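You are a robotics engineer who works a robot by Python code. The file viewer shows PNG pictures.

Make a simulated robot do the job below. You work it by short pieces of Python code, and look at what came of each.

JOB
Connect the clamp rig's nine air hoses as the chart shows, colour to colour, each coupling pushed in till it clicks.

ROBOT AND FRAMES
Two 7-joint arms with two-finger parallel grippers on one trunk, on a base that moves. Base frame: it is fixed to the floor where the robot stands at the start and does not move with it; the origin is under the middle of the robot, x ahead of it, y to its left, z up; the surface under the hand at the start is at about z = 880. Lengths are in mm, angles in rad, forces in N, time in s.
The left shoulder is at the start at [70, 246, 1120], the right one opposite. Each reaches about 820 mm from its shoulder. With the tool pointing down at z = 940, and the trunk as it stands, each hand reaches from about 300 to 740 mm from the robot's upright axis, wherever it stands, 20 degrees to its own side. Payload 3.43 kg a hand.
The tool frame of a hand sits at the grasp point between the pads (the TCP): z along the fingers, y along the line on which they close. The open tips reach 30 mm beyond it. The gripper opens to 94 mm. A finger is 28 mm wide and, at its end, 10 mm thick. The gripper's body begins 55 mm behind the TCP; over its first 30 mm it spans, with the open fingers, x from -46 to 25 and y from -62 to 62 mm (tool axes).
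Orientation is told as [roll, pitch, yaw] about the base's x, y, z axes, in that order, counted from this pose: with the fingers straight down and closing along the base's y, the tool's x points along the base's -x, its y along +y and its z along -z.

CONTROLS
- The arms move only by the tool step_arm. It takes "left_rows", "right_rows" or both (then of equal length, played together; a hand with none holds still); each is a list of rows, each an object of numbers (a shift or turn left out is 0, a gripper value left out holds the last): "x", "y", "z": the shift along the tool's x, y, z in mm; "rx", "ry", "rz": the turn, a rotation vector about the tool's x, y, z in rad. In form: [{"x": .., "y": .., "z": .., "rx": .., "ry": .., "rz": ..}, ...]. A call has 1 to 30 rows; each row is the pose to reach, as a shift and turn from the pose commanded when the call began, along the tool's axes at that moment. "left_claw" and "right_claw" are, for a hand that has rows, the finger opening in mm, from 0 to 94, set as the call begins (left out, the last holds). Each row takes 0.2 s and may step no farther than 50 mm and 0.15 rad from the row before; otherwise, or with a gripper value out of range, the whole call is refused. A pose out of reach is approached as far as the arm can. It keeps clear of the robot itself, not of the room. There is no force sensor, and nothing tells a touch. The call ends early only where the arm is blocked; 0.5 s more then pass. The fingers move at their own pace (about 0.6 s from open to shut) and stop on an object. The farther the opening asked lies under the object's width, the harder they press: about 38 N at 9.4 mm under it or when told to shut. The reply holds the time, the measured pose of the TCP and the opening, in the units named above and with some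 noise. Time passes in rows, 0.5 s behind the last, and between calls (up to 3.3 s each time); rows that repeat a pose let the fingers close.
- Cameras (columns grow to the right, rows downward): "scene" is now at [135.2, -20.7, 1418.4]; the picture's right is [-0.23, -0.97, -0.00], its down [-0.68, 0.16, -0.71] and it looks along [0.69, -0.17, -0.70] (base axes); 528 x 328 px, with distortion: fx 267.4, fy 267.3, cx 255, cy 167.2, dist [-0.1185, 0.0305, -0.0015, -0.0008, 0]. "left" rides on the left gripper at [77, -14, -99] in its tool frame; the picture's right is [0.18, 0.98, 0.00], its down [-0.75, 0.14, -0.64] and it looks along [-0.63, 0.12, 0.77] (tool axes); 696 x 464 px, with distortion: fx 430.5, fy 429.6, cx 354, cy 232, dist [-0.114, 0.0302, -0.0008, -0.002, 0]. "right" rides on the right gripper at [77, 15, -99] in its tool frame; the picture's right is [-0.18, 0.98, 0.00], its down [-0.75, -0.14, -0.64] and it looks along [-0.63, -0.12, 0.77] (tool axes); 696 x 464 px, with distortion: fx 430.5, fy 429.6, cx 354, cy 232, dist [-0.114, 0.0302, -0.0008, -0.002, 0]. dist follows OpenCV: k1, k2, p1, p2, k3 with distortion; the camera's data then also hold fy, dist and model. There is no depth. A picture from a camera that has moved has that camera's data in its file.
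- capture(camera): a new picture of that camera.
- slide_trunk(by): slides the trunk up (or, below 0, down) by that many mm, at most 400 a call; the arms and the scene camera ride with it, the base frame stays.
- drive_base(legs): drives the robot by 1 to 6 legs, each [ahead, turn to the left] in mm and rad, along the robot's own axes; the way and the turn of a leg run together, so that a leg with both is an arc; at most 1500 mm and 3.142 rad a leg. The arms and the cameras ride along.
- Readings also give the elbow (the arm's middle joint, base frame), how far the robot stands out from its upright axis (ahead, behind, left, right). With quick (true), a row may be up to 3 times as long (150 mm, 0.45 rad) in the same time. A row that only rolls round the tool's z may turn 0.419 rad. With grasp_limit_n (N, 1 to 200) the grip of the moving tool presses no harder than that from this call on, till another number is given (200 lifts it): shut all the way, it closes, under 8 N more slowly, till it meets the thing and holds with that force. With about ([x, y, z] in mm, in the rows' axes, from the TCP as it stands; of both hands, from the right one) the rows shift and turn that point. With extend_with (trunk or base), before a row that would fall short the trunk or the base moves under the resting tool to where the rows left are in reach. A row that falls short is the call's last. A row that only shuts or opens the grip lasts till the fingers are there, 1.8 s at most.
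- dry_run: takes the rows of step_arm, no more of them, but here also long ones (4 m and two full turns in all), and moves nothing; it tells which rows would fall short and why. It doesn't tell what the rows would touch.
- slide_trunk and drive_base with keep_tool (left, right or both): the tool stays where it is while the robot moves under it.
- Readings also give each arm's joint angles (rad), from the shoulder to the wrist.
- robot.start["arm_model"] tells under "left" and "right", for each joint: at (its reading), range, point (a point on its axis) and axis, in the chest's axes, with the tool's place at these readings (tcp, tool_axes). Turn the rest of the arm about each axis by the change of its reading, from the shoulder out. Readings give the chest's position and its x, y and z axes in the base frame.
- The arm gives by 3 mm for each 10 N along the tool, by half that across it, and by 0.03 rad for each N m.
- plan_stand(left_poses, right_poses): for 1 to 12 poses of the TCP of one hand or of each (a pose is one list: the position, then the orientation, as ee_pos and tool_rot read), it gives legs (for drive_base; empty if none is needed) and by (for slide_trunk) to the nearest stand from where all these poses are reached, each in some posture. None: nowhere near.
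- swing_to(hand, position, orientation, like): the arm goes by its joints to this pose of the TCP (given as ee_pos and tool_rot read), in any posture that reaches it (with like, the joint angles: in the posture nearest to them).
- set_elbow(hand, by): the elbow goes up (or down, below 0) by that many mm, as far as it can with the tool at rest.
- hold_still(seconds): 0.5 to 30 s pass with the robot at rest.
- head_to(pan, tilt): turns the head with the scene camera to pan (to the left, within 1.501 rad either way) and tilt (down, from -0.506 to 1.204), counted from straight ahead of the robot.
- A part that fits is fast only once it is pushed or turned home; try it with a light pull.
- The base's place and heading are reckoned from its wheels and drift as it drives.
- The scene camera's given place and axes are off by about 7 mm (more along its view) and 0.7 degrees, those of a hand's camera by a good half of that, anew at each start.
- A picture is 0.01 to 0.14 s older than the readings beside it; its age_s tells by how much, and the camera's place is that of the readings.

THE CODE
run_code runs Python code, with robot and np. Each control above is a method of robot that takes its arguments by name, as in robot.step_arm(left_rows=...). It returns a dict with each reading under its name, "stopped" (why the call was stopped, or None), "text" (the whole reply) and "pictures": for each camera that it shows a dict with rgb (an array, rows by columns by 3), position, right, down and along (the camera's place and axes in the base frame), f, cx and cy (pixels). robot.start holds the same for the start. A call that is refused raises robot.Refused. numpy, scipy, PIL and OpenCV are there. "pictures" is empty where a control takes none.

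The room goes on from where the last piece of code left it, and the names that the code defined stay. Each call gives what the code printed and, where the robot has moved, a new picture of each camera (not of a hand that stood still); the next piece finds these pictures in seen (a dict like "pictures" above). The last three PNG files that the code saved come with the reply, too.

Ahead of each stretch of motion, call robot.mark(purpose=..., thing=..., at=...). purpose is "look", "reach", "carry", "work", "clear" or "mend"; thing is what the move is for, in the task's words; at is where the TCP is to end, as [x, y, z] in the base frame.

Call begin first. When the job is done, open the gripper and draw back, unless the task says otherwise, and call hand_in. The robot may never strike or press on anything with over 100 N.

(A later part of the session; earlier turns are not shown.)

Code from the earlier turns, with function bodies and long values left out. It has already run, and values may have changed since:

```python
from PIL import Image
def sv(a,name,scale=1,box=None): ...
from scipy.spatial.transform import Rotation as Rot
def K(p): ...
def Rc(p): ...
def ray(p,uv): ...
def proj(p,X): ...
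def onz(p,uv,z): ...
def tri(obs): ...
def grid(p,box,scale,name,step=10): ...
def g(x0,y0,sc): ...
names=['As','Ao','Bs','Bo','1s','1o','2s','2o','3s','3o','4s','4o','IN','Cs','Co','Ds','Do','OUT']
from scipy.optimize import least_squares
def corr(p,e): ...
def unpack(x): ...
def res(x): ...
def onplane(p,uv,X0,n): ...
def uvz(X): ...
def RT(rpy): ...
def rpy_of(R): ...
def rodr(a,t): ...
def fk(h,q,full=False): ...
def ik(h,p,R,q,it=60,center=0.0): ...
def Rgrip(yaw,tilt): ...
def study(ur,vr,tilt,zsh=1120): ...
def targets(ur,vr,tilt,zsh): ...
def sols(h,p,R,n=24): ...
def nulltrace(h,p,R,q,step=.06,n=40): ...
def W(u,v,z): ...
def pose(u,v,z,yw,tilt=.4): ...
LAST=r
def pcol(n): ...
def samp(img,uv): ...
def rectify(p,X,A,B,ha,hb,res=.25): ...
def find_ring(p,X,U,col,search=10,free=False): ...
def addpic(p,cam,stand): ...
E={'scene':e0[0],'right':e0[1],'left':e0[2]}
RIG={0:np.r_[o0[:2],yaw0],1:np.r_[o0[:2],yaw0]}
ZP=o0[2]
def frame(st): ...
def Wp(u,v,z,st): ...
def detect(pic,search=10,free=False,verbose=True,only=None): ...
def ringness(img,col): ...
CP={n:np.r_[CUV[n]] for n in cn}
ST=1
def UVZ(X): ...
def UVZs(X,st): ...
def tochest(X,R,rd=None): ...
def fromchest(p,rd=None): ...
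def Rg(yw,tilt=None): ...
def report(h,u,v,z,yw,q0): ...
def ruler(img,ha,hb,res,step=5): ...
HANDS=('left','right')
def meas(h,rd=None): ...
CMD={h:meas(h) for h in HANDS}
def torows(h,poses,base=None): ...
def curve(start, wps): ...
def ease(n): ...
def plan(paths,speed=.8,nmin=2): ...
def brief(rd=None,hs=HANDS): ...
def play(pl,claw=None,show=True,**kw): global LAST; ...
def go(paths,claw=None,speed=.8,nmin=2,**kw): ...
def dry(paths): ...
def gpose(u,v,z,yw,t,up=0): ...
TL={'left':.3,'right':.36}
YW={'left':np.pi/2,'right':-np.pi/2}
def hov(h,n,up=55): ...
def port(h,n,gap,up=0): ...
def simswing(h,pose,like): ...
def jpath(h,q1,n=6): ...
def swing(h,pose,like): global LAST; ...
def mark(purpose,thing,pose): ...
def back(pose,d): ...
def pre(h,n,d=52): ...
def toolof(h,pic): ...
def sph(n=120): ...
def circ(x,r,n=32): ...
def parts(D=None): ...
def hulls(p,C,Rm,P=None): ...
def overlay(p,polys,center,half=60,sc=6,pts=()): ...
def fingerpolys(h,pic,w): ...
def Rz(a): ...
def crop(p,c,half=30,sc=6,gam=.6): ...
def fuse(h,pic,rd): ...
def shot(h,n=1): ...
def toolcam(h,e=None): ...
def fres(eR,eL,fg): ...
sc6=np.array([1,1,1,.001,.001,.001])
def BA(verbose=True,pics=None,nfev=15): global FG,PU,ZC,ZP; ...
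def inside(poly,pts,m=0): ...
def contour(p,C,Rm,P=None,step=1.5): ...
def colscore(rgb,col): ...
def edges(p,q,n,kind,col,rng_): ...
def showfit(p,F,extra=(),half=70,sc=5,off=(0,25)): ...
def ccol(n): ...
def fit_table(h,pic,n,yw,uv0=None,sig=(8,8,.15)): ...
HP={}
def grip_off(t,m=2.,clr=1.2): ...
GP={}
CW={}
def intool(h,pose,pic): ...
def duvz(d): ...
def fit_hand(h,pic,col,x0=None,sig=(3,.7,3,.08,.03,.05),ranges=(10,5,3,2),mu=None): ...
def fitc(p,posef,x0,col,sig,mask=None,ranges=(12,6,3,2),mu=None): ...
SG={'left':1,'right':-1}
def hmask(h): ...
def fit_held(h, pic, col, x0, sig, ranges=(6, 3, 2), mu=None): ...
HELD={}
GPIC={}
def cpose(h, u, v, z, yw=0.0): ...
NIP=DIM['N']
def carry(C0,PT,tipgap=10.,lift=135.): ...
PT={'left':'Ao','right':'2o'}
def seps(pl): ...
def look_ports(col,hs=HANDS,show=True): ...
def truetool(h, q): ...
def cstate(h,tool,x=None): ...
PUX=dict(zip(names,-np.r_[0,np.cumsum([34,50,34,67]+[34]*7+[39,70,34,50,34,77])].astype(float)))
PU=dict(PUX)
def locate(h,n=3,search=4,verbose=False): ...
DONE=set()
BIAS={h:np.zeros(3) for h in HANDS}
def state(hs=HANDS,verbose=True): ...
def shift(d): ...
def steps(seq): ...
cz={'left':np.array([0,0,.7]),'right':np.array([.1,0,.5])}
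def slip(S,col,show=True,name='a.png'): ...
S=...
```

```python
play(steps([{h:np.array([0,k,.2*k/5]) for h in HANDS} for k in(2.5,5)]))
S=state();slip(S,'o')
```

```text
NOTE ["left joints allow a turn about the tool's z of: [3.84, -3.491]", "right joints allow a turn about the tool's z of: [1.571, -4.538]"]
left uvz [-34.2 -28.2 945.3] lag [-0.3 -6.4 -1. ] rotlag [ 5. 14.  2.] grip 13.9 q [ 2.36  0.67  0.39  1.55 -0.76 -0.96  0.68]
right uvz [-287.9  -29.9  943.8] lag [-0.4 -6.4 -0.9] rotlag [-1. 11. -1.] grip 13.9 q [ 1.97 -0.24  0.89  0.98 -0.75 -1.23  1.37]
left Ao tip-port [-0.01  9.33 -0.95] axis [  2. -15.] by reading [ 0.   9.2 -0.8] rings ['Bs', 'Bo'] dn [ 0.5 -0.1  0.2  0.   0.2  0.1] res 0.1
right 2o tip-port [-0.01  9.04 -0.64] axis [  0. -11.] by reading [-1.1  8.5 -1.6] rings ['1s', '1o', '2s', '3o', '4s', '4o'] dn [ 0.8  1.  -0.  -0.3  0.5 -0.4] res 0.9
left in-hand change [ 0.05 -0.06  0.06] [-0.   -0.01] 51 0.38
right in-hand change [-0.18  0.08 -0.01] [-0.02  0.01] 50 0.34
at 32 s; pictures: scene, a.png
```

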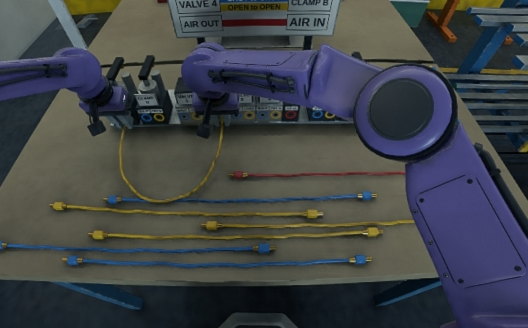

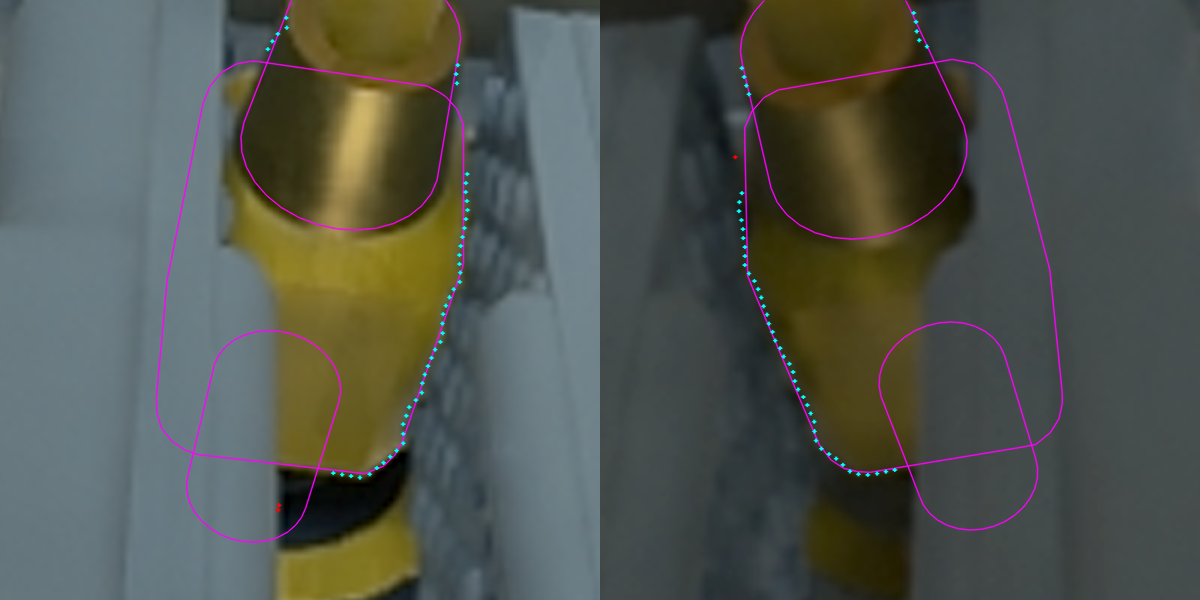

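```python
play(steps([{h:np.array([0,k,0]) for h in HANDS} for k in(1.5,3)]))
S=state();slip(S,'o')
```

```text
NOTE ["left joints allow a turn about the tool's z of: [3.84, -3.491]", "right joints allow a turn about the tool's z of: [1.571, -4.538]"]
left uvz [-34.7 -22.8 943.5] lag [-0.8 -4.  -2.8] rotlag [ 5. 14.  2.] grip 13.9 q [ 2.35  0.67  0.39  1.53 -0.75 -0.96  0.68]
right uvz [-286.6  -25.2  943.8] lag [ 0.9 -4.7 -0.9] rotlag [-2.  9. -2.] grip 13.9 q [ 1.96 -0.24  0.89  0.95 -0.74 -1.24  1.36]
left Ao tip-port [-0.09 13.79 -1.23] axis [  2. -15.] by reading [-0.5 14.5 -2.6] rings ['As', 'Bs', 'Bo'] dn [ 0.5  0.3 -0.7 -0.1 -0.   0.3] res 0.5
right 2o tip-port [-0.01 13.47 -0.69] axis [-2. -9.] by reading [ 0.2 13.2 -1.5] rings ['1s', '1o', '2s', '3s', '3o', '4s', '4o'] dn [-0.2  1.  -0.1 -0.3  0.5 -0.4] res 0.8
left in-hand change [-0.16 -0.06  0.07] [-0.01 -0.01] 53 0.35
right in-hand change [-0.17  0.17  0.03] [-0.01  0.02] 49 0.32
at 33 s; pictures: scene, right, left, a.png
```

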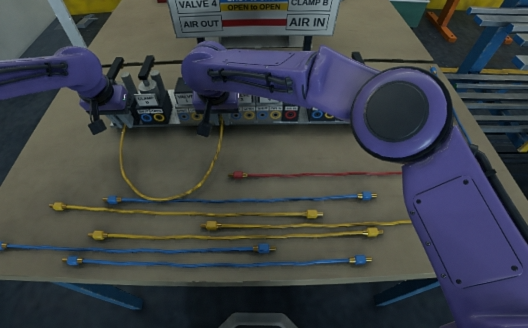

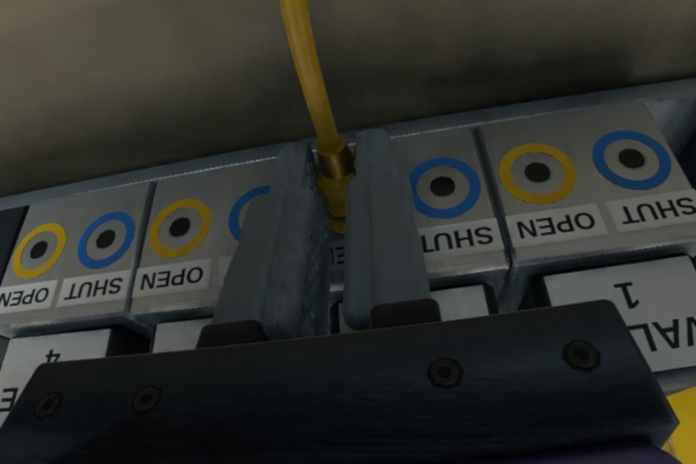

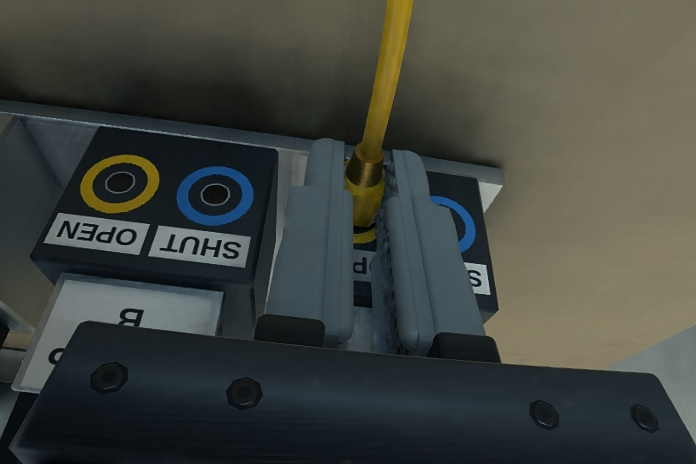

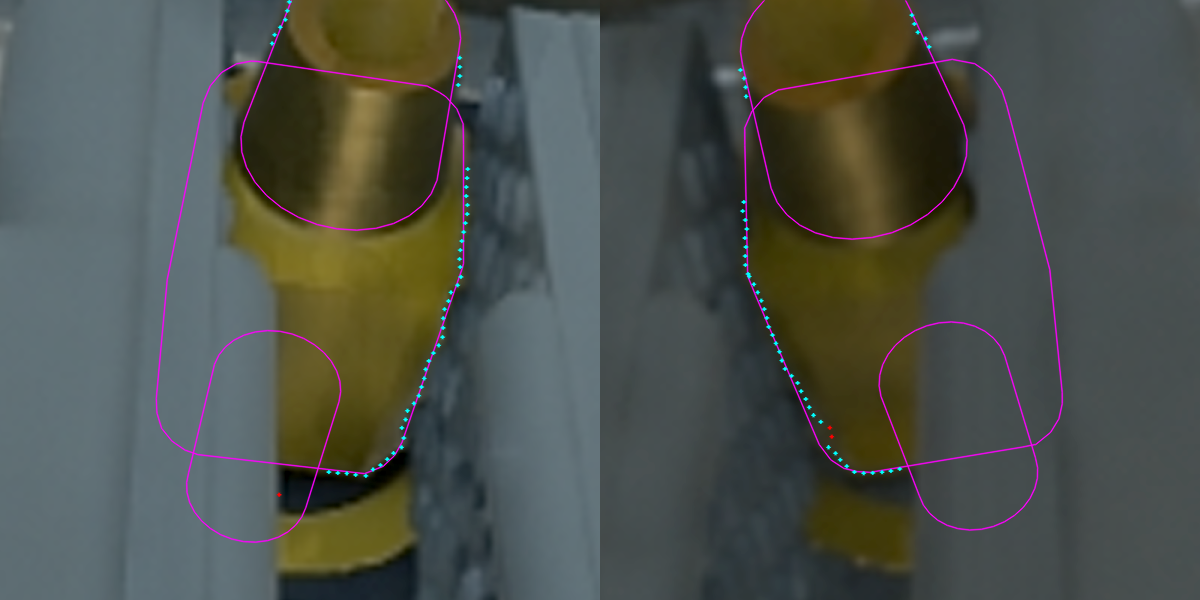

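```python
def cmd_depth(h): return cstate(h,CMD[h])[0][1]
print([cmd_depth(h) for h in HANDS])
play(steps([{h:np.array([0,-k,0]) for h in HANDS} for k in(4.5,7.8)]))
S=state();slip(S,'o',False);print([cmd_depth(h) for h in HANDS])
```

```text
[np.float64(18.945942655417493), np.float64(18.148546842300338)]
NOTE ["left joints allow a turn about the tool's z of: [3.84, -3.491]", "right joints allow a turn about the tool's z of: [1.571, -4.538]"]
left uvz [-34.5 -23.1 943. ] lag [-0.7  3.5 -3.3] rotlag [4. 0. 2.] grip 13.9 q [ 2.38  0.68  0.38  1.57 -0.78 -0.94  0.69]
right uvz [-286.8  -25.6  943.3] lag [ 0.7  2.7 -1.4] rotlag [ 2. -3. -1.] grip 13.9 q [ 1.99 -0.23  0.88  1.   -0.76 -1.2   1.39]
left Ao tip-port [-0.1  13.94 -1.06] axis [ 1. -1.] by reading [-0.3 14.6 -2.6] rings ['As', 'Bs', 'Bo'] dn [ 0.5  0.6 -1.1 -0.1 -0.1 -0.1] res 0.4
right 2o tip-port [-0.05 13.49 -0.62] axis [-1.  3.] by reading [ 0.1 13.2 -1.5] rings ['1s', '1o', '2s', '3s', '3o', '4s', '4o'] dn [-0.3  0.6 -0.1 -0.2  0.3 -0.7] res 0.7
left in-hand change [-0.18 -0.08  0.08] [-0.01 -0.01] 52 0.37
right in-hand change [-0.53  0.12 -0.08] [0.   0.01] 35 0.19
[np.float64(11.145942655417457), np.float64(10.348546842300303)]
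at 34 s; pictures: scene
```

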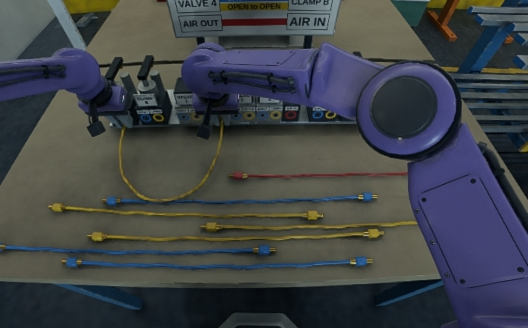

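```python
ZT=887.8
DONE|=set(PT.values())
def release(hs=HANDS,w=24):
    mark('clear','seated couplings',CMD[hs[0]])
    play(steps([{h:np.array([0,2.5,0]) for h in hs}]),claw={h:w for h in hs},show=False)
    print('opened',[LAST[h+'_grip_width'] for h in hs])
def pre(h,n,d=52,yw=None): return back(gpose(*CP[n],ZT,YW[h] if yw is None else yw,TL[h]),d)
def slerp(Ra,Rb,t): return Rot.from_rotvec(Rot.from_matrix(Rb@Ra.T).as_rotvec()*t).as_matrix()@Ra
def transit(h,tgt,zmid=1010):
    p,R=CMD[h];w1=(p+duvz([0,-8,32]),R);w2=(p+duvz([0,-40,62]),slerp(R,tgt[1],.1))
    m=w2[0]*.3+tgt[0]*.7;m[2]=zmid
    return [w1,w2,(m,slerp(R,tgt[1],.75)),tgt]
def check(pl): 
    t=robot.dry_run(**{h+'_rows':torows(h,pl[h][-30:] if len(pl[h])<=30 else pl[h][::2]) for h in pl})['text'];print(len(next(iter(pl.values()))),'rows:',t);return t.startswith('every')
release()
NX={'left':'b1L','right':'b1R'}
pl=plan({h:transit(h,pre(h,NX[h])) for h in HANDS})
def hover_fit(NX,yws=None,name='a.png',uv0=None):
    T=[]
    for h,n in NX.items():
        pic=shot(h,3);HP[h]=pic;p=corr(pic,E[h]);c0_=CP[n] if uv0 is None else uv0
        F=fitc(p,lambda x:(Wp(x[0],x[1],x[3],ST),Rz(RIG[ST][2]+x[2])),[*c0_,(yws or YW)[h],ZT],ccol(n),np.array([8,8,.15,.6]),ranges=(16,12,6,3,2))
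        CW[h]=F['x'][:3];print(h,n,F['x'],'expected',np.round(c0_,1),F['n'],'/',F['N'],round(F['rms'],2))
        g=gpose(*CW[h][:2],ZT,CW[h][2],TL[h]);ex=[]
        for sg in(-1,1):
            a=np.array([[14,sg*15,30],[14,sg*26,30],[-14,sg*26,30],[-14,sg*15,30]]);ex.append((proj(p,g[0]+a@g[1].T),(0,255,0)))
        T.append(showfit(p,F,ex,95,4,(0,0)))
    Image.fromarray(np.hstack(T)).save(name)
if check(pl):
    mark('reach','blue hose, both couplings',gpose(*CP['b1L'],ZT,YW['left'],TL['left']))
    play({h:pl[h] for h in pl},claw=None)
    hover_fit(NX)
```

```text
NOTE ["left joints allow a turn about the tool's z of: [3.84, -3.491]", "right joints allow a turn about the tool's z of: [1.571, -4.538]"]
opened [23.8, 23.9]
17 rows: every row is in reach
NOTE ["left joints allow a turn about the tool's z of: [6.283, -1.222]", "right joints allow a turn about the tool's z of: [0.698, -6.283]"]
left uvz [ -73.1 -225.8  962.9] lag [ 1.5  0.7 -1.1] rotlag [-0. -2.  4.] grip 23.8 q [ 2.87  0.07  0.03  2.22 -0.35 -0.88  2.28]
right uvz [-581.  -225.8  963.1] lag [-0.3 -0.2 -0.1] rotlag [-0. -0. -5.] grip 23.9 q [ 2.74  0.1   0.37  2.12 -0.43 -1.11  2.69]
left b1L [ -46.32 -226.3     1.57  887.63] expected [ -46.  -226.5] 109 / 115 0.16
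right b1R [-613.6  -226.33   -1.57  887.61] expected [-613.7 -225.6] 106 / 110 0.18
at 39 s; pictures: scene, right, left, a.png
```

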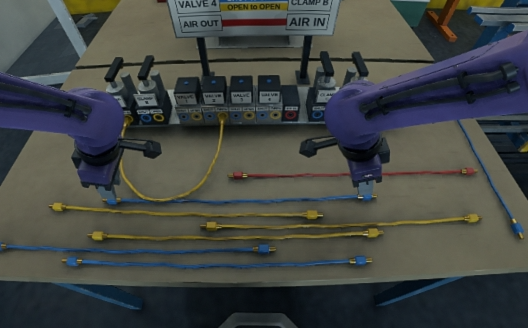

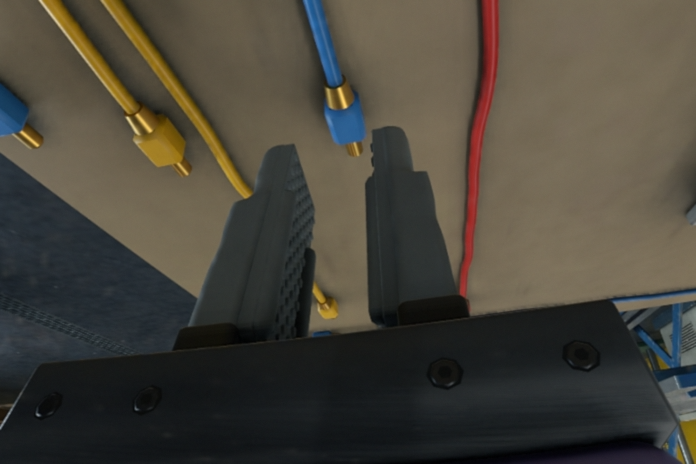

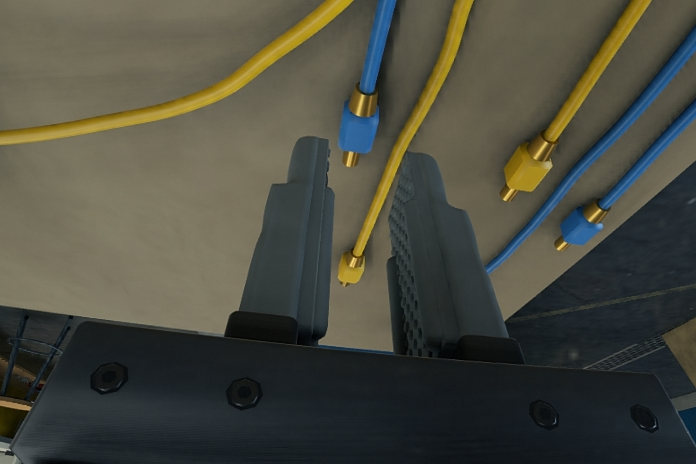

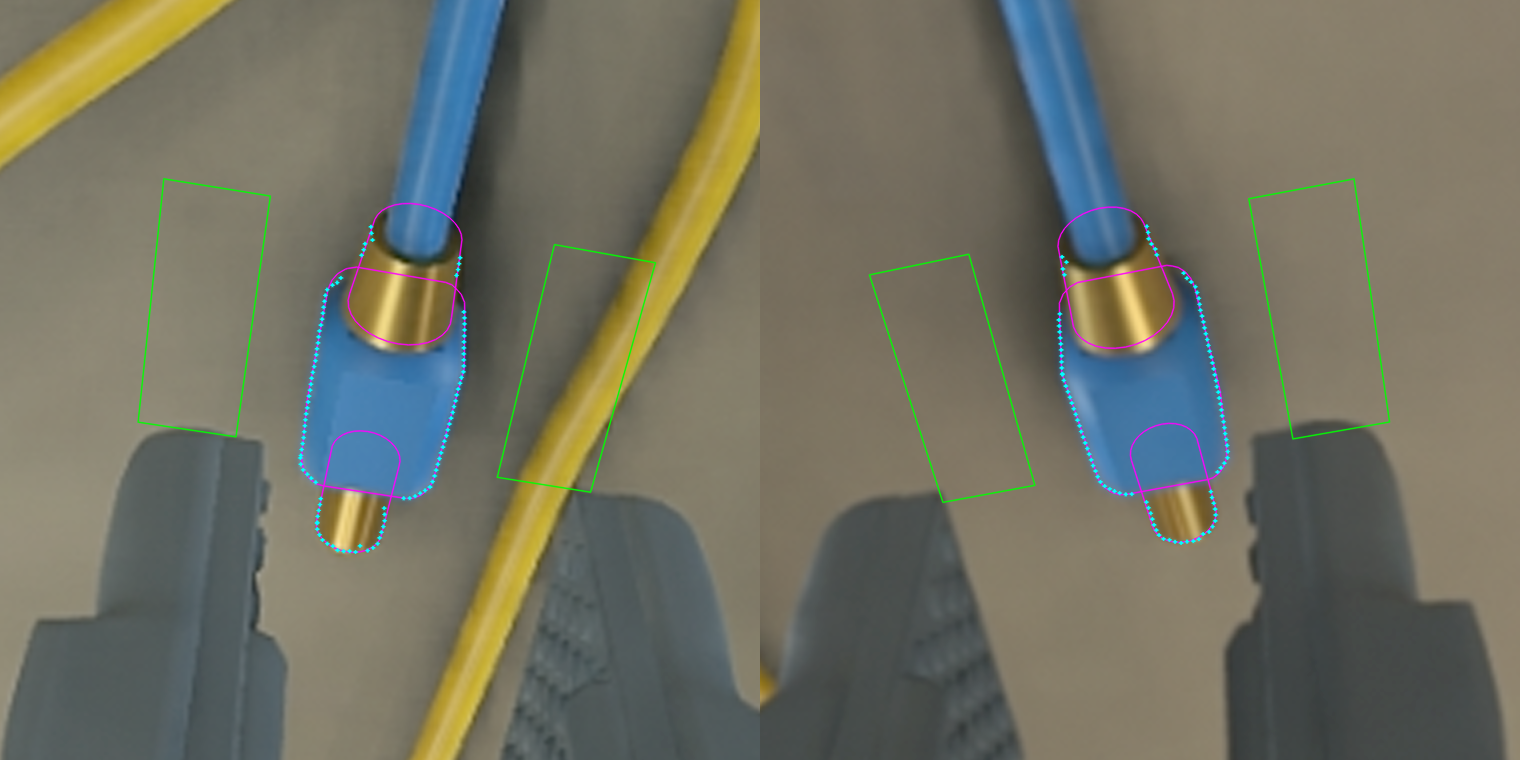

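```python
def grip_off(t,m=2.3,clr=.3): return 30*np.sin(t)+14*np.cos(t)+m-11,30*np.cos(t)+14*np.sin(t)+clr-7.5
def grab(NX,side={},claw=None,thing='hose couplings'):
    hs=list(NX)
    for h in hs:
        g=gpose(*CW[h][:2],ZT,CW[h][2],TL[h]);GP[h]=(g[0]+g[1][:,1]*side.get(h,0),g[1])
    mark('reach',thing,GP[hs[0]])
    go({h:[back(GP[h],20),GP[h]] for h in hs},speed=.35,claw=claw)
    T=[];adj={};PRE={}
    for h in hs:
        pic=shot(h,2);p=corr(pic,E[h]);t,R=toolof(h,pic)
        F=fitc(p,lambda x:(Wp(x[0],x[1],x[3],ST),Rz(RIG[ST][2]+x[2])),[*CW[h],ZT],ccol(NX[h]),np.array([4,4,.1,.4]),mask=hmask(h),ranges=(8,5,3,2))
        Rl=R@Rgrip(0,TL[h]).T;rel=Rl.T@(F['pose'][0]-t);f_,d_=grip_off(TL[h]);er=rel-[f_,-side.get(h,0),-d_]
        print(h,'before closing: off by',er,'yaw',round(F['x'][2]-CW[h][2],3),F['n'],round(F['rms'],2));PRE[h]=rel
        er[1]*=abs(er[1])>2.5
        if er[0]<-1.2 or er[0]>2.2 or er[2]<-1.6 or er[1]!=0: adj[h]=Rl@np.clip(er*[1,1,er[2]<0],-4,4)
    if adj: print('adjust',adj);play({h:[(CMD[h][0]+adj[h],CMD[h][1])] for h in adj},show=False)
    play({h:[CMD[h]] for h in hs},claw={h:0 for h in hs})
    for h in hs:
        pic=shot(h,3);GPIC[h]=pic;t,R=toolof(h,pic)
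        p,F=fit_held(h,pic,ccol(NX[h]),[PRE[h][0],0,ZT-t[2],0,0],(2.5,.4,.05,.002,.01));HELD[h]=F['x'].copy()
        # the coupling lies level on the table, whatever the hand's small pitch error
        print(h,'held',F['x'][:3],F['x'][3:].round(3),F['n'],round(F['rms'],2),'nominal',np.round(grip_off(TL[h]),1))
        T.append(showfit(p,F,(),50,6,(0,0)))
    Image.fromarray(np.hstack(T)).save('a.png')
def play(pl,claw=None,show=True,**kw):
    global LAST
    n=len(next(iter(pl.values())))
    for a in range(0,n,30):
        args=dict(kw)
        for h,ps in pl.items():
            args[h+'_rows']=torows(h,ps[a:a+30])
            if claw and h in claw and a==0:args[h+'_claw']=claw[h]
        rd=robot.step_arm(**args);LAST=rd
        for h,ps in pl.items():CMD[h]=ps[a:a+30][-1]
        extra=[l for l in rd['text'].split('\n') if not any(l.startswith(k) for k in('time_s','left_','right_','trunk','robot x','stands','chest','head','left joints allow','right joints allow'))]
        if extra:print('NOTE',extra)
        if rd['stopped'] or any('short' in l for l in extra):
            brief(rd,list(pl));raise RuntimeError('move ended early')
    if show:brief(rd,list(pl))
    return rd
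p=corr(HP['left'],E['left']);print([UVZ(onz(p,uv,883.5)).round(1) for uv in[(423,105),(411,127),(400,148),(390,172),(375,210)]])
grab(NX,side={'left':-1.5},thing='blue hose, both couplings')
```

```text
[array([ -59.8, -252. ,  883.5]), array([ -46.5, -250.4,  883.5]), array([ -32.5, -248.9,  883.5]), array([ -14.6, -248.3,  883.5]), array([  19.1, -247.6,  883.5])]
left uvz [ -59.2 -224.7  912.2] lag [ 0.7  0.  -1.2] rotlag [0. 0. 1.] grip 23.8 q [ 2.72  0.06 -0.02  2.21 -0.46 -0.7   2.29]
right uvz [-599.2 -224.3  914. ] lag [-0.6  2.1  0.4] rotlag [-0. -0.  0.] grip 23.9 q [ 2.63  0.07  0.3   2.13 -0.57 -0.94  2.7 ]
left before closing: off by [-2.55 -0.84  1.11] yaw -0.006 57 0.3
right before closing: off by [ 0.23 -0.24  0.09] yaw 0.007 55 0.22
adjust {'left': array([-0.22, -2.54, -0.  ])}
left uvz [ -62.3 -225.7  912.8] lag [ 0.1 -0.9 -0.6] rotlag [-0. -2.  1.] grip 14.2 q [ 2.72  0.05 -0.01  2.21 -0.46 -0.7   2.29]
right uvz [-599.1 -224.5  914.3] lag [-0.5  1.9  0.7] rotlag [-0. -2.  1.] grip 13.8 q [ 2.63  0.07  0.3   2.13 -0.57 -0.94  2.7 ]
left held [ 15.16  -0.14 -24.92] [-0. -0.] 50 0.4 nominal [13.5 25.6]
right held [ 15.82   0.02 -26.26] [-0. -0.] 44 0.36 nominal [15.  25.8]
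at 42 s; pictures: scene, right, left, a.png
```

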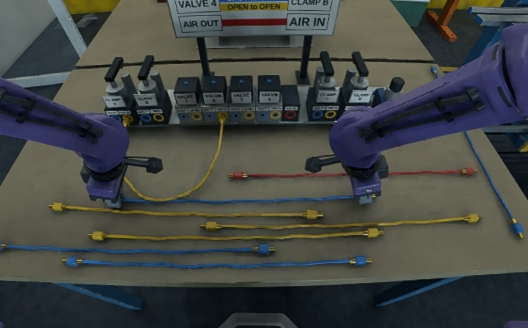

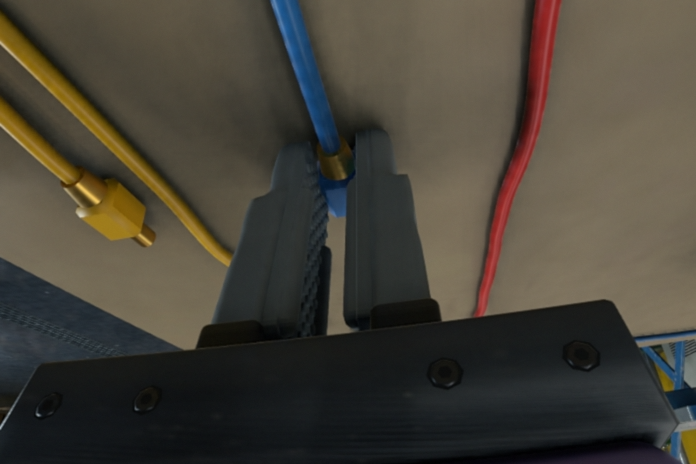

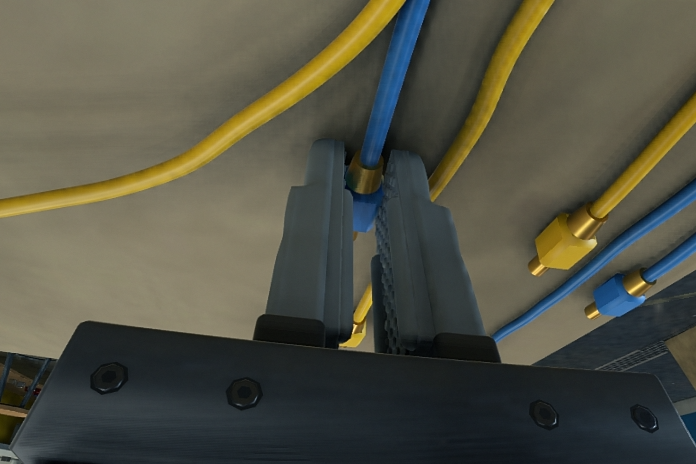

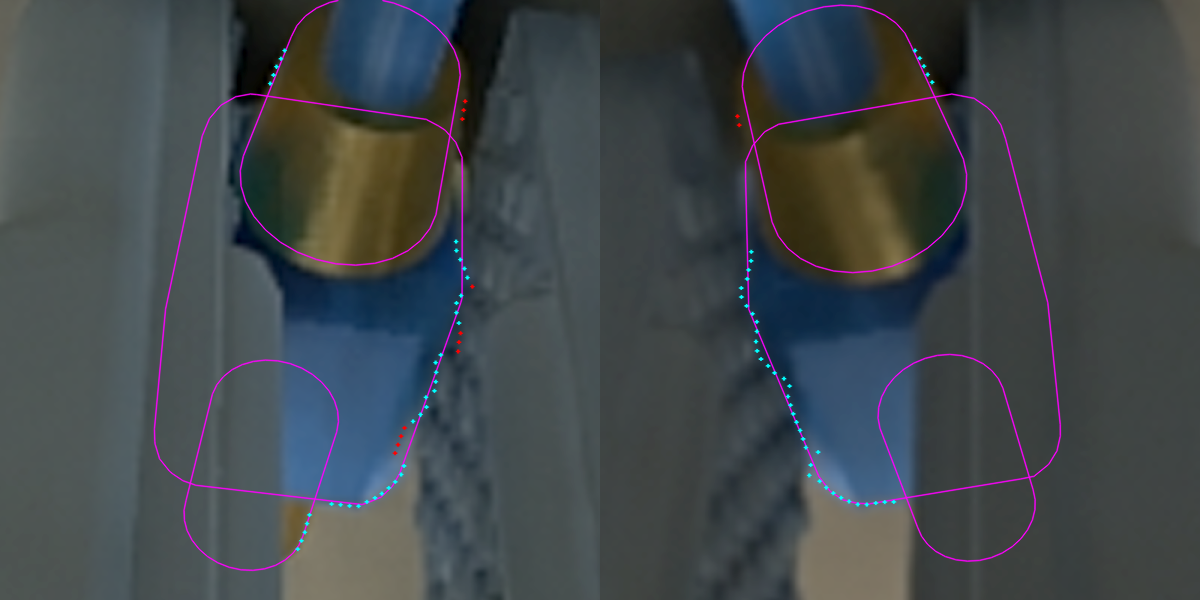

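```python
def carry(C0,PT,tipgap=7.,lift=135.,backoff=0.):
    uL,uR=C0['left'][0],C0['right'][0];pL,pR=PU[PT['left']],PU[PT['right']];out={h:[] for h in HANDS}
    for k,(z,vf,df,yf,sf) in enumerate([(ZT+65,0,.03,0,.05),(ZT+lift,.35,.18,.22,.5),(ZT+lift-5,1,.6,.6,.9),(ZP+28,None,.98,.96,1)]):
        c=(uL+uR)/2*(1-sf)+(pL+pR)/2*sf;sep=(uL-uR)*(1-df)+(pL-pR)*df
        for h in HANDS:
            v=-NIP-tipgap-26 if vf is None else C0[h][1]*(1-vf)-105*vf-backoff*[1,1,0,0][k]
            out[h].append(cpose(h,c+SG[h]*sep/2,v,z,C0[h][2]*(1-yf)))
    for h in HANDS: out[h].append(cpose(h,PU[PT[h]],-NIP-tipgap,ZP))
    return out
PT={'left':'As','right':'2s'}
pl=plan(carry(CW,PT,backoff=20),speed=.75)
if check(pl):
    mark('carry','blue hose to clamp A SHUT and valve 2 SHUT',pl['left'][-1])
    play(pl);S=state();slip(S,'s')
    dry({h:[cpose(h,PU[PT[h]],-NIP+19,ZP)] for h in HANDS})
```

```text
20 rows: every row is in reach
left uvz [ -3.  -46.3 944.8] lag [-3.1 -0.4  0.7] rotlag [ 4. -3.  3.] grip 14.2 q [ 2.12  1.08  0.89  1.64 -1.12 -1.3   0.89]
right uvz [-253.4  -45.1  943.1] lag [-0.4  1.5 -2.3] rotlag [-0. -2. -4.] grip 13.8 q [ 1.98 -0.32  0.9   0.94 -0.74 -1.24  1.44]
left As tip-port [-1.83 -7.3   0.91] axis [3. 3.] by reading [-2.9 -7.3  0.8] rings ['Bs', 'Bo'] dn [ 0.8  0.2 -0.  -0.1  0.2  0.1] res 0.3
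right 2s tip-port [ 0.06 -5.36 -0.97] axis [-3.  2.] by reading [-0.5 -5.4 -2.2] rings ['Bo', '1s', '1o', '3s', '3o', '4s', '4o'] dn [ 0.5  1.1 -0.4 -0.6 -0.4 -1. ] res 0.7
left in-hand change [ 0.05  0.05 -0.01] [-0.01 -0.01] 49 0.43
right in-hand change [ 0.36 -0.07  0.02] [-0.  0.] 40 0.38
every row is in reach
at 47 s; pictures: scene, right, left, a.png
```

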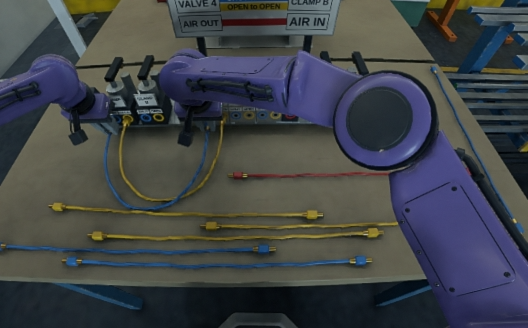

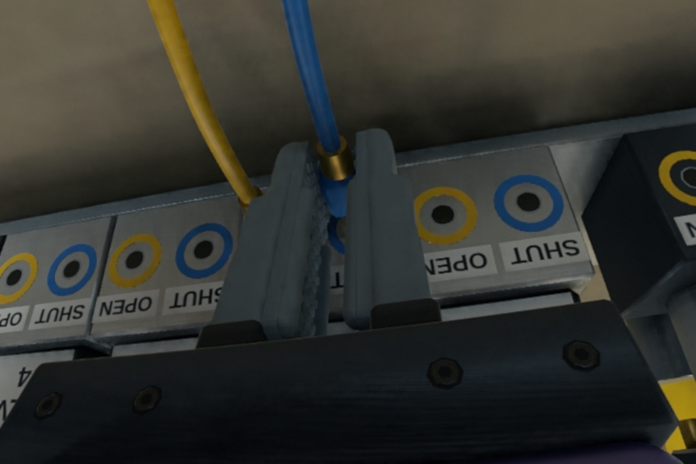

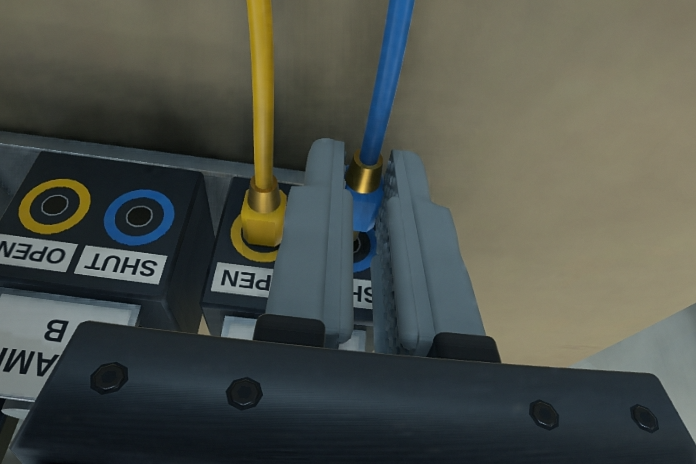

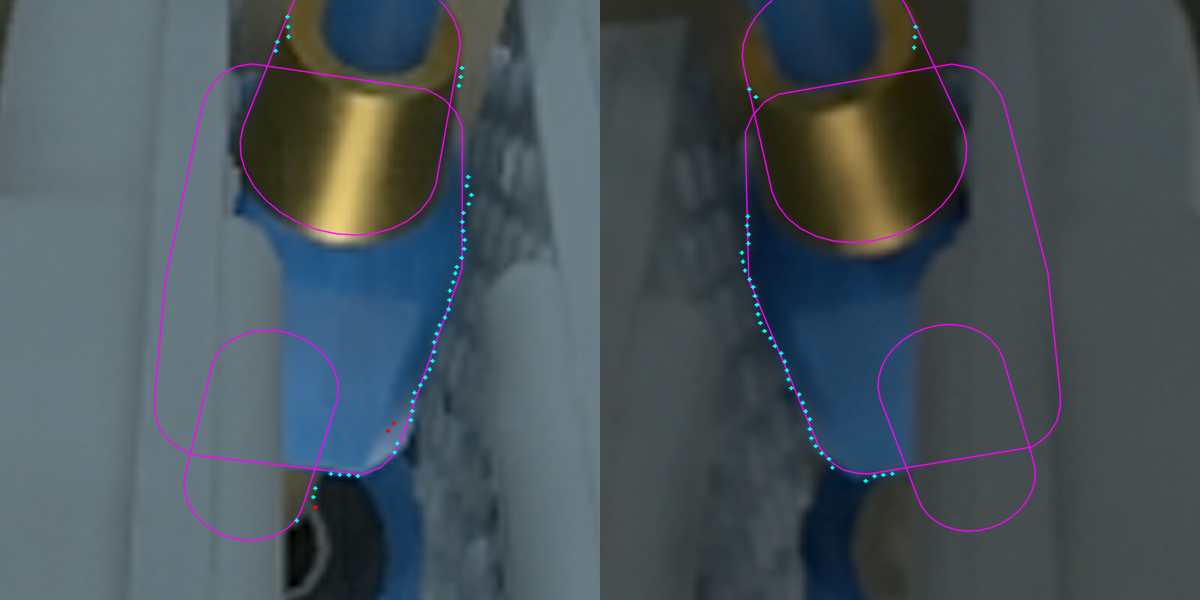

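```python
def insert(S,col,thing,zb=-.2):
    hs=list(S);mark('work',thing,cpose(hs[0],PU[PT[hs[0]]],-11,ZP))
    e={h:S[h]['e'] for h in hs}
    assert all(abs(S[h]['slip'][0])<1.2 and e[h][1]<-2.5 and np.abs(e[h][[0,2]]).max()<4.5 for h in hs)
    play(steps([{h:np.array([-e[h][0],d(e[h][1])-e[h][1],zb-e[h][2]]) for h in hs} for d in(lambda v:max(v,(v-2.5)/2),lambda v:-2,lambda v:1.5,lambda v:5)]),show=False)
    S=state(hs);slip(S,col,False)
    if not all(S[h]['e'][1]+S[h]['slip'][0]>2 for h in hs): print('NOT ENTERED');brief(hs=hs);return False
    return press(hs,col,{h:5. for h in hs})
def press(hs,col,D):
    play(steps([{h:np.array([0,(18-D[h])*k,0]) for h in hs} for k in(.35,.65,.87,1)]),show=False);D={h:18. for h in hs}
    S=state(hs)
    more=[h for h in hs if S[h]['e'][1]<11.3]
    if more:
        print('more',more);play(steps([{h:np.array([0,k,0]) for h in more} for k in(1.3,2.5)]),show=False)
        for h in more:D[h]+=2.5
        S=state(hs)
    slip(S,col,False)
    if not all(S[h]['e'][1]+S[h]['slip'][0]>11.3 for h in hs): print('NOT HOME',D);brief(hs=hs);return False
    d0={h:S[h]['e'][1] for h in hs}
    play(steps([{h:np.array([0,(d0[h]-3-D[h])*k,0]) for h in hs} for k in(.6,1)]))
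    S=state(hs);slip(S,col)
    ok=all(S[h]['e'][1]+S[h]['slip'][0]>max(11.3,d0[h]-1.1) for h in hs);print('HOLDS' if ok else 'CAME BACK')
    if ok:DONE.update(PT[h] for h in hs)
    return ok
ok=insert(S,'s','blue hose couplings into clamp A SHUT and valve 2 SHUT')
```

```text
left As tip-port [-0.4   3.88 -0.53] axis [-1. -5.] by reading [ 0.1  3.7 -1. ] rings ['Bs', 'Bo'] dn [ 0.   0.1 -0.3 -0.  -0.2  0. ] res 0.5
right 2s tip-port [ 0.2   2.71 -0.44] axis [-4. -5.] by reading [-0.8  2.6 -1.5] rings ['1s', '1o', '3s', '3o', '4s', '4o'] dn [ 0.9  0.9 -0.3 -0.4  0.1 -1. ] res 0.6
left in-hand change [ 0.03  0.07 -0.03] [-0.02 -0.  ] 51 0.34
right in-hand change [ 0.36 -0.15  0.01] [0.01 0.  ] 42 0.44
left As tip-port [-0.2  12.57 -0.35] axis [ -4. -12.] by reading [-0.9 11.9 -0.7] rings ['Bs', 'Bo'] dn [ 0.7  0.6  0.2 -0.2  0.3 -0.1] res 0.1
right 2s tip-port [ 0.21  9.56 -0.55] axis [ -6. -15.] by reading [ 0.   9.  -0.6] rings ['1s', '1o', '3s', '3o', '4s'] dn [ 0.   0.6  0.2 -0.1 -0.   0.6] res 0.6
more ['right']
left As tip-port [-0.18 13.28 -0.4 ] axis [ -6. -10.] by reading [-1.  12.4 -0.8] rings ['Bs', 'Bo'] dn [ 0.7  0.7  0.4 -0.2  0.4 -0.1] res 0.1
right 2s tip-port [ 0.15 13.34 -0.62] axis [ -4. -14.] by reading [ 0.9 14.1 -0.9] rings ['1s', '1o', '3s', '3o', '4s'] dn [-0.6  0.3 -0.7  0.  -0.4  0.9] res 0.7
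left in-hand change [-0.63 -0.07  0.1 ] [-0.02 -0.01] 58 0.46
right in-hand change [-0.06 -0.24  0.02] [-0.01 -0.01] 40 0.43
left uvz [ -0.7 -26.6 943.3] lag [-2.6  1.8  0.3] rotlag [-3. -1. -2.] grip 14.2 q [ 2.09  1.02  0.89  1.54 -1.08 -1.28  0.83]
right uvz [-252.   -25.5  944.6] lag [ 1.1  5.4 -1.6] rotlag [ 2. -1. -5.] grip 13.8 q [ 1.93 -0.35  0.89  0.82 -0.71 -1.27  1.38]
left As tip-port [-0.22 13.3  -0.55] axis [-2.  1.] by reading [-0.9 12.4 -0.7] rings ['Bs', 'Bo'] dn [ 0.8  0.5  0.4 -0.2  0.4 -0. ] res 0.1
right 2s tip-port [ 0.12 13.36 -0.53] axis [-4.  1.] by reading [ 0.9 14.1 -0.8] rings ['1s', '1o', '3s', '3o', '4s'] dn [-0.8  0.4 -0.6 -0.2 -0.3 -0.9] res 0.7
left in-hand change [-0.55 -0.07  0.1 ] [-0.02 -0.01] 58 0.47
right in-hand change [ 0.   -0.11 -0.  ] [-0. -0.] 42 0.29
HOLDS
at 51 s; pictures: scene, right, left, a.png
```

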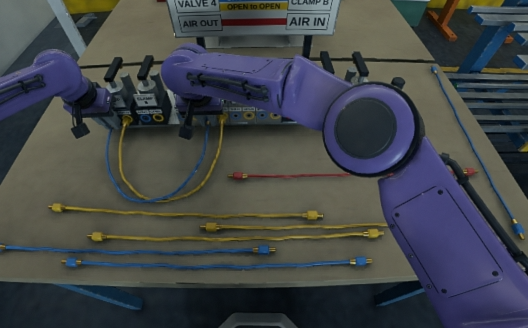

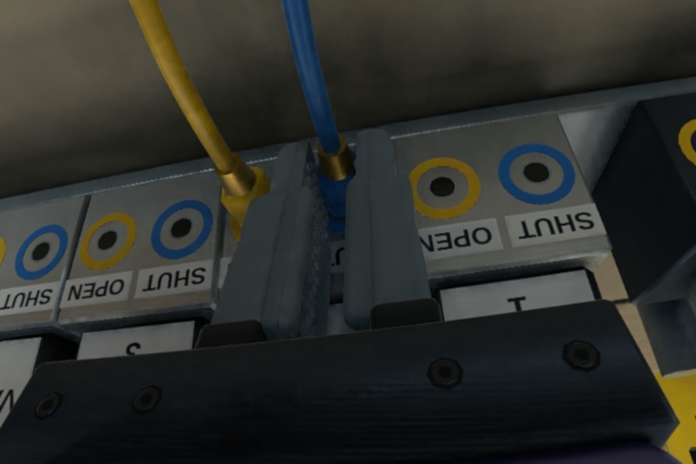

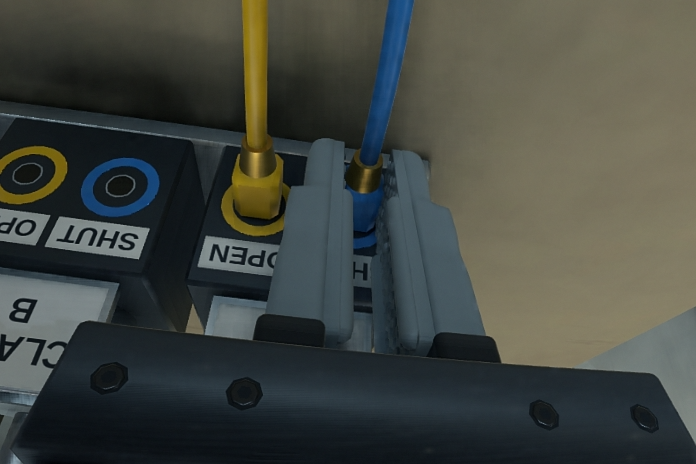

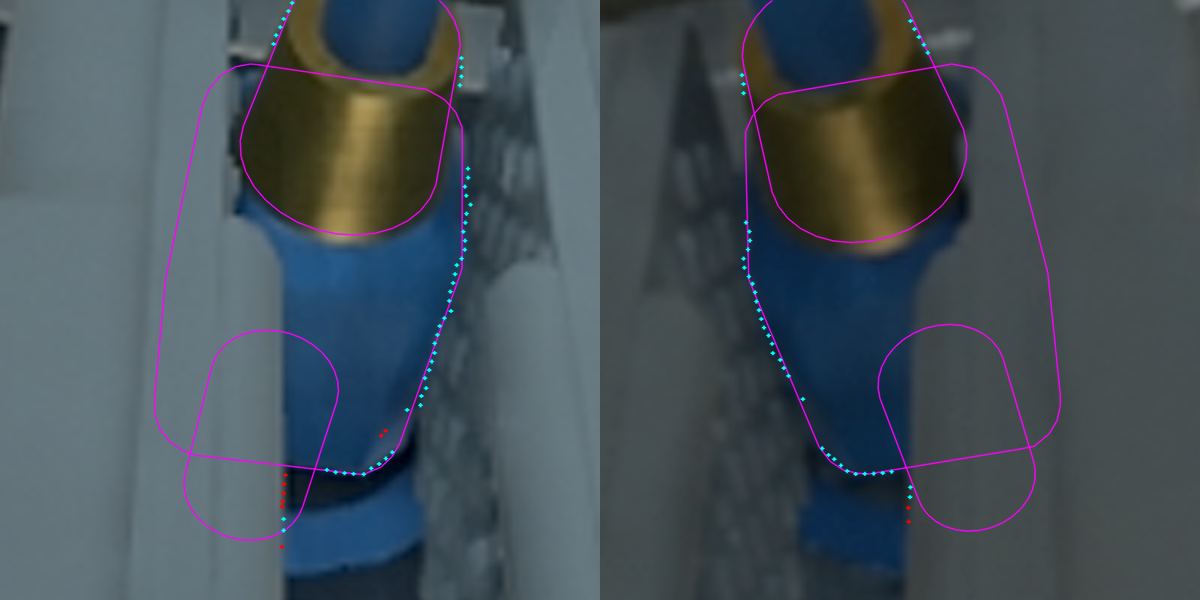

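```python
def press(hs,col,D,tgt=19.5):
    play(steps([{h:np.array([0,(tgt-D[h])*k,0]) for h in hs} for k in(.35,.65,.87,1)]),show=False);D={h:tgt for h in hs}
    S=state(hs)
    more=[h for h in hs if S[h]['e'][1]<11.5]
    if more:
        print('more',more);play(steps([{h:np.array([0,k,0]) for h in more} for k in(1.2,2.)]),show=False)
        for h in more:D[h]+=2.
        S=state(hs)
    slip(S,col,False)
    if not all(S[h]['e'][1]+S[h]['slip'][0]>11.3 for h in hs): print('NOT HOME',D);brief(hs=hs);return False
    d0={h:S[h]['e'][1] for h in hs}
    play(steps([{h:np.array([0,(d0[h]-3-D[h])*k,0]) for h in hs} for k in(.6,1)]))
    S=state(hs);slip(S,col)
    ok=all(S[h]['e'][1]+S[h]['slip'][0]>max(11.5,d0[h]-1.3) for h in hs);print('HOLDS' if ok else 'CAME BACK')
    if ok:DONE.update(PT[h] for h in hs)
    return ok
def preview(NX,PTn,tl,**kw):
    # dry-run a whole cycle from the present pose, without changing any state
    global TL,HELD
    sv_=(dict(TL),dict(HELD));TL=dict(tl)
    try:
        for h in HANDS:f_,d_=grip_off(TL[h]);HELD[h]=np.array([f_,0,-d_,0,0])
        C0={h:np.r_[CP[NX[h]],YW[h]] for h in HANDS};cw=carry(C0,PTn,**kw)
        dry({h:transit(h,pre(h,NX[h]))+[gpose(*CP[NX[h]],ZT,YW[h],TL[h])]+cw[h]+[cpose(h,PU[PTn[h]],-NIP+22,ZP)] for h in HANDS})
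    finally: TL,HELD=sv_
release()
preview({'left':'rL','right':'rR'},{'left':'IN','right':'OUT'},{'left':.36,'right':.3})
preview({'left':'rL','right':'rR'},{'left':'IN','right':'OUT'},{'left':.32,'right':.3})
```

```text
opened [24.0, 23.7]
every row is in reach
every row is in reach
at 52 s; pictures: scene, right, left
```

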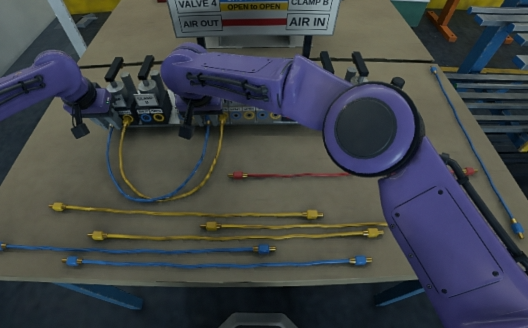

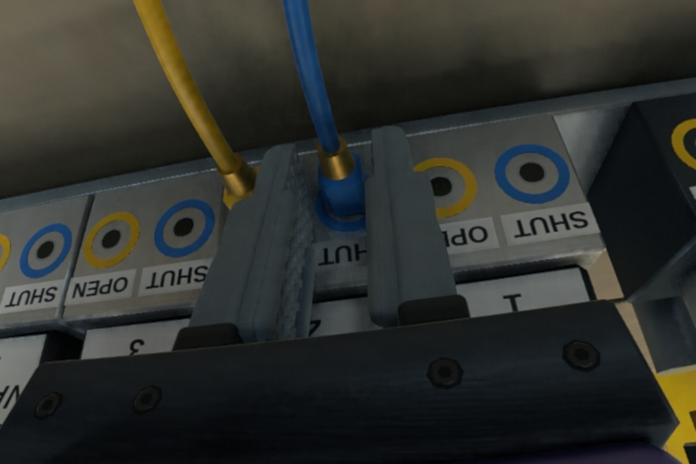

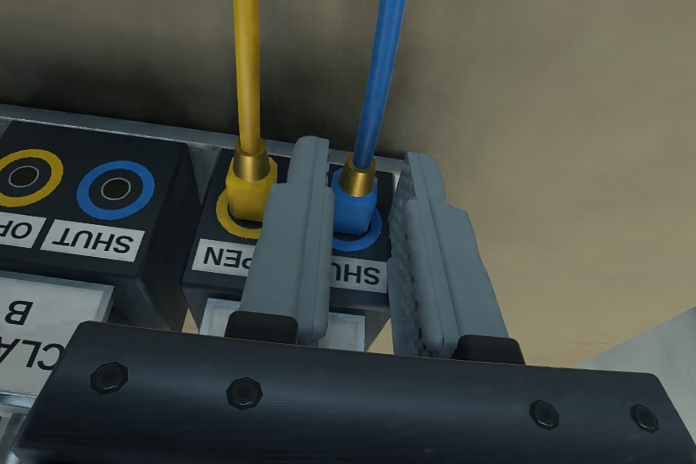

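```python
TL={'left':.34,'right':.3}
NX={'left':'rL','right':'rR'}
def reach(NX,thing,claw=None):
    pl=plan({h:transit(h,pre(h,NX[h])) for h in NX})
    if check(pl):
        h=list(NX)[0];mark('reach',thing,gpose(*CP[NX[h]],ZT,YW[h],TL[h]))
        play(pl,claw=claw);hover_fit(NX)
reach(NX,'red hose, both couplings')
```

```text
22 rows: every row is in reach
left uvz [-361.6 -163.8  963.1] lag [-0.7  0.7  0.5] rotlag [ 1.  4. -4.] grip 24.0 q [ 2.4  -0.22  0.67  1.49 -0.17 -1.48  2.98]
right uvz [-867.6 -163.3  962.2] lag [-0.4  1.6 -0.9] rotlag [ 2. -2.  2.] grip 23.7 q [ 2.72  0.72 -0.04  1.72 -0.77 -1.23  2.15]
left rL [-329.25 -164.45    1.57  887.2 ] expected [-329.1 -164.5] 109 / 109 0.17
right rR [-897.12 -165.58   -1.57  887.29] expected [-896.1 -164.9] 113 / 113 0.21
at 57 s; pictures: scene, right, left, a.png
```

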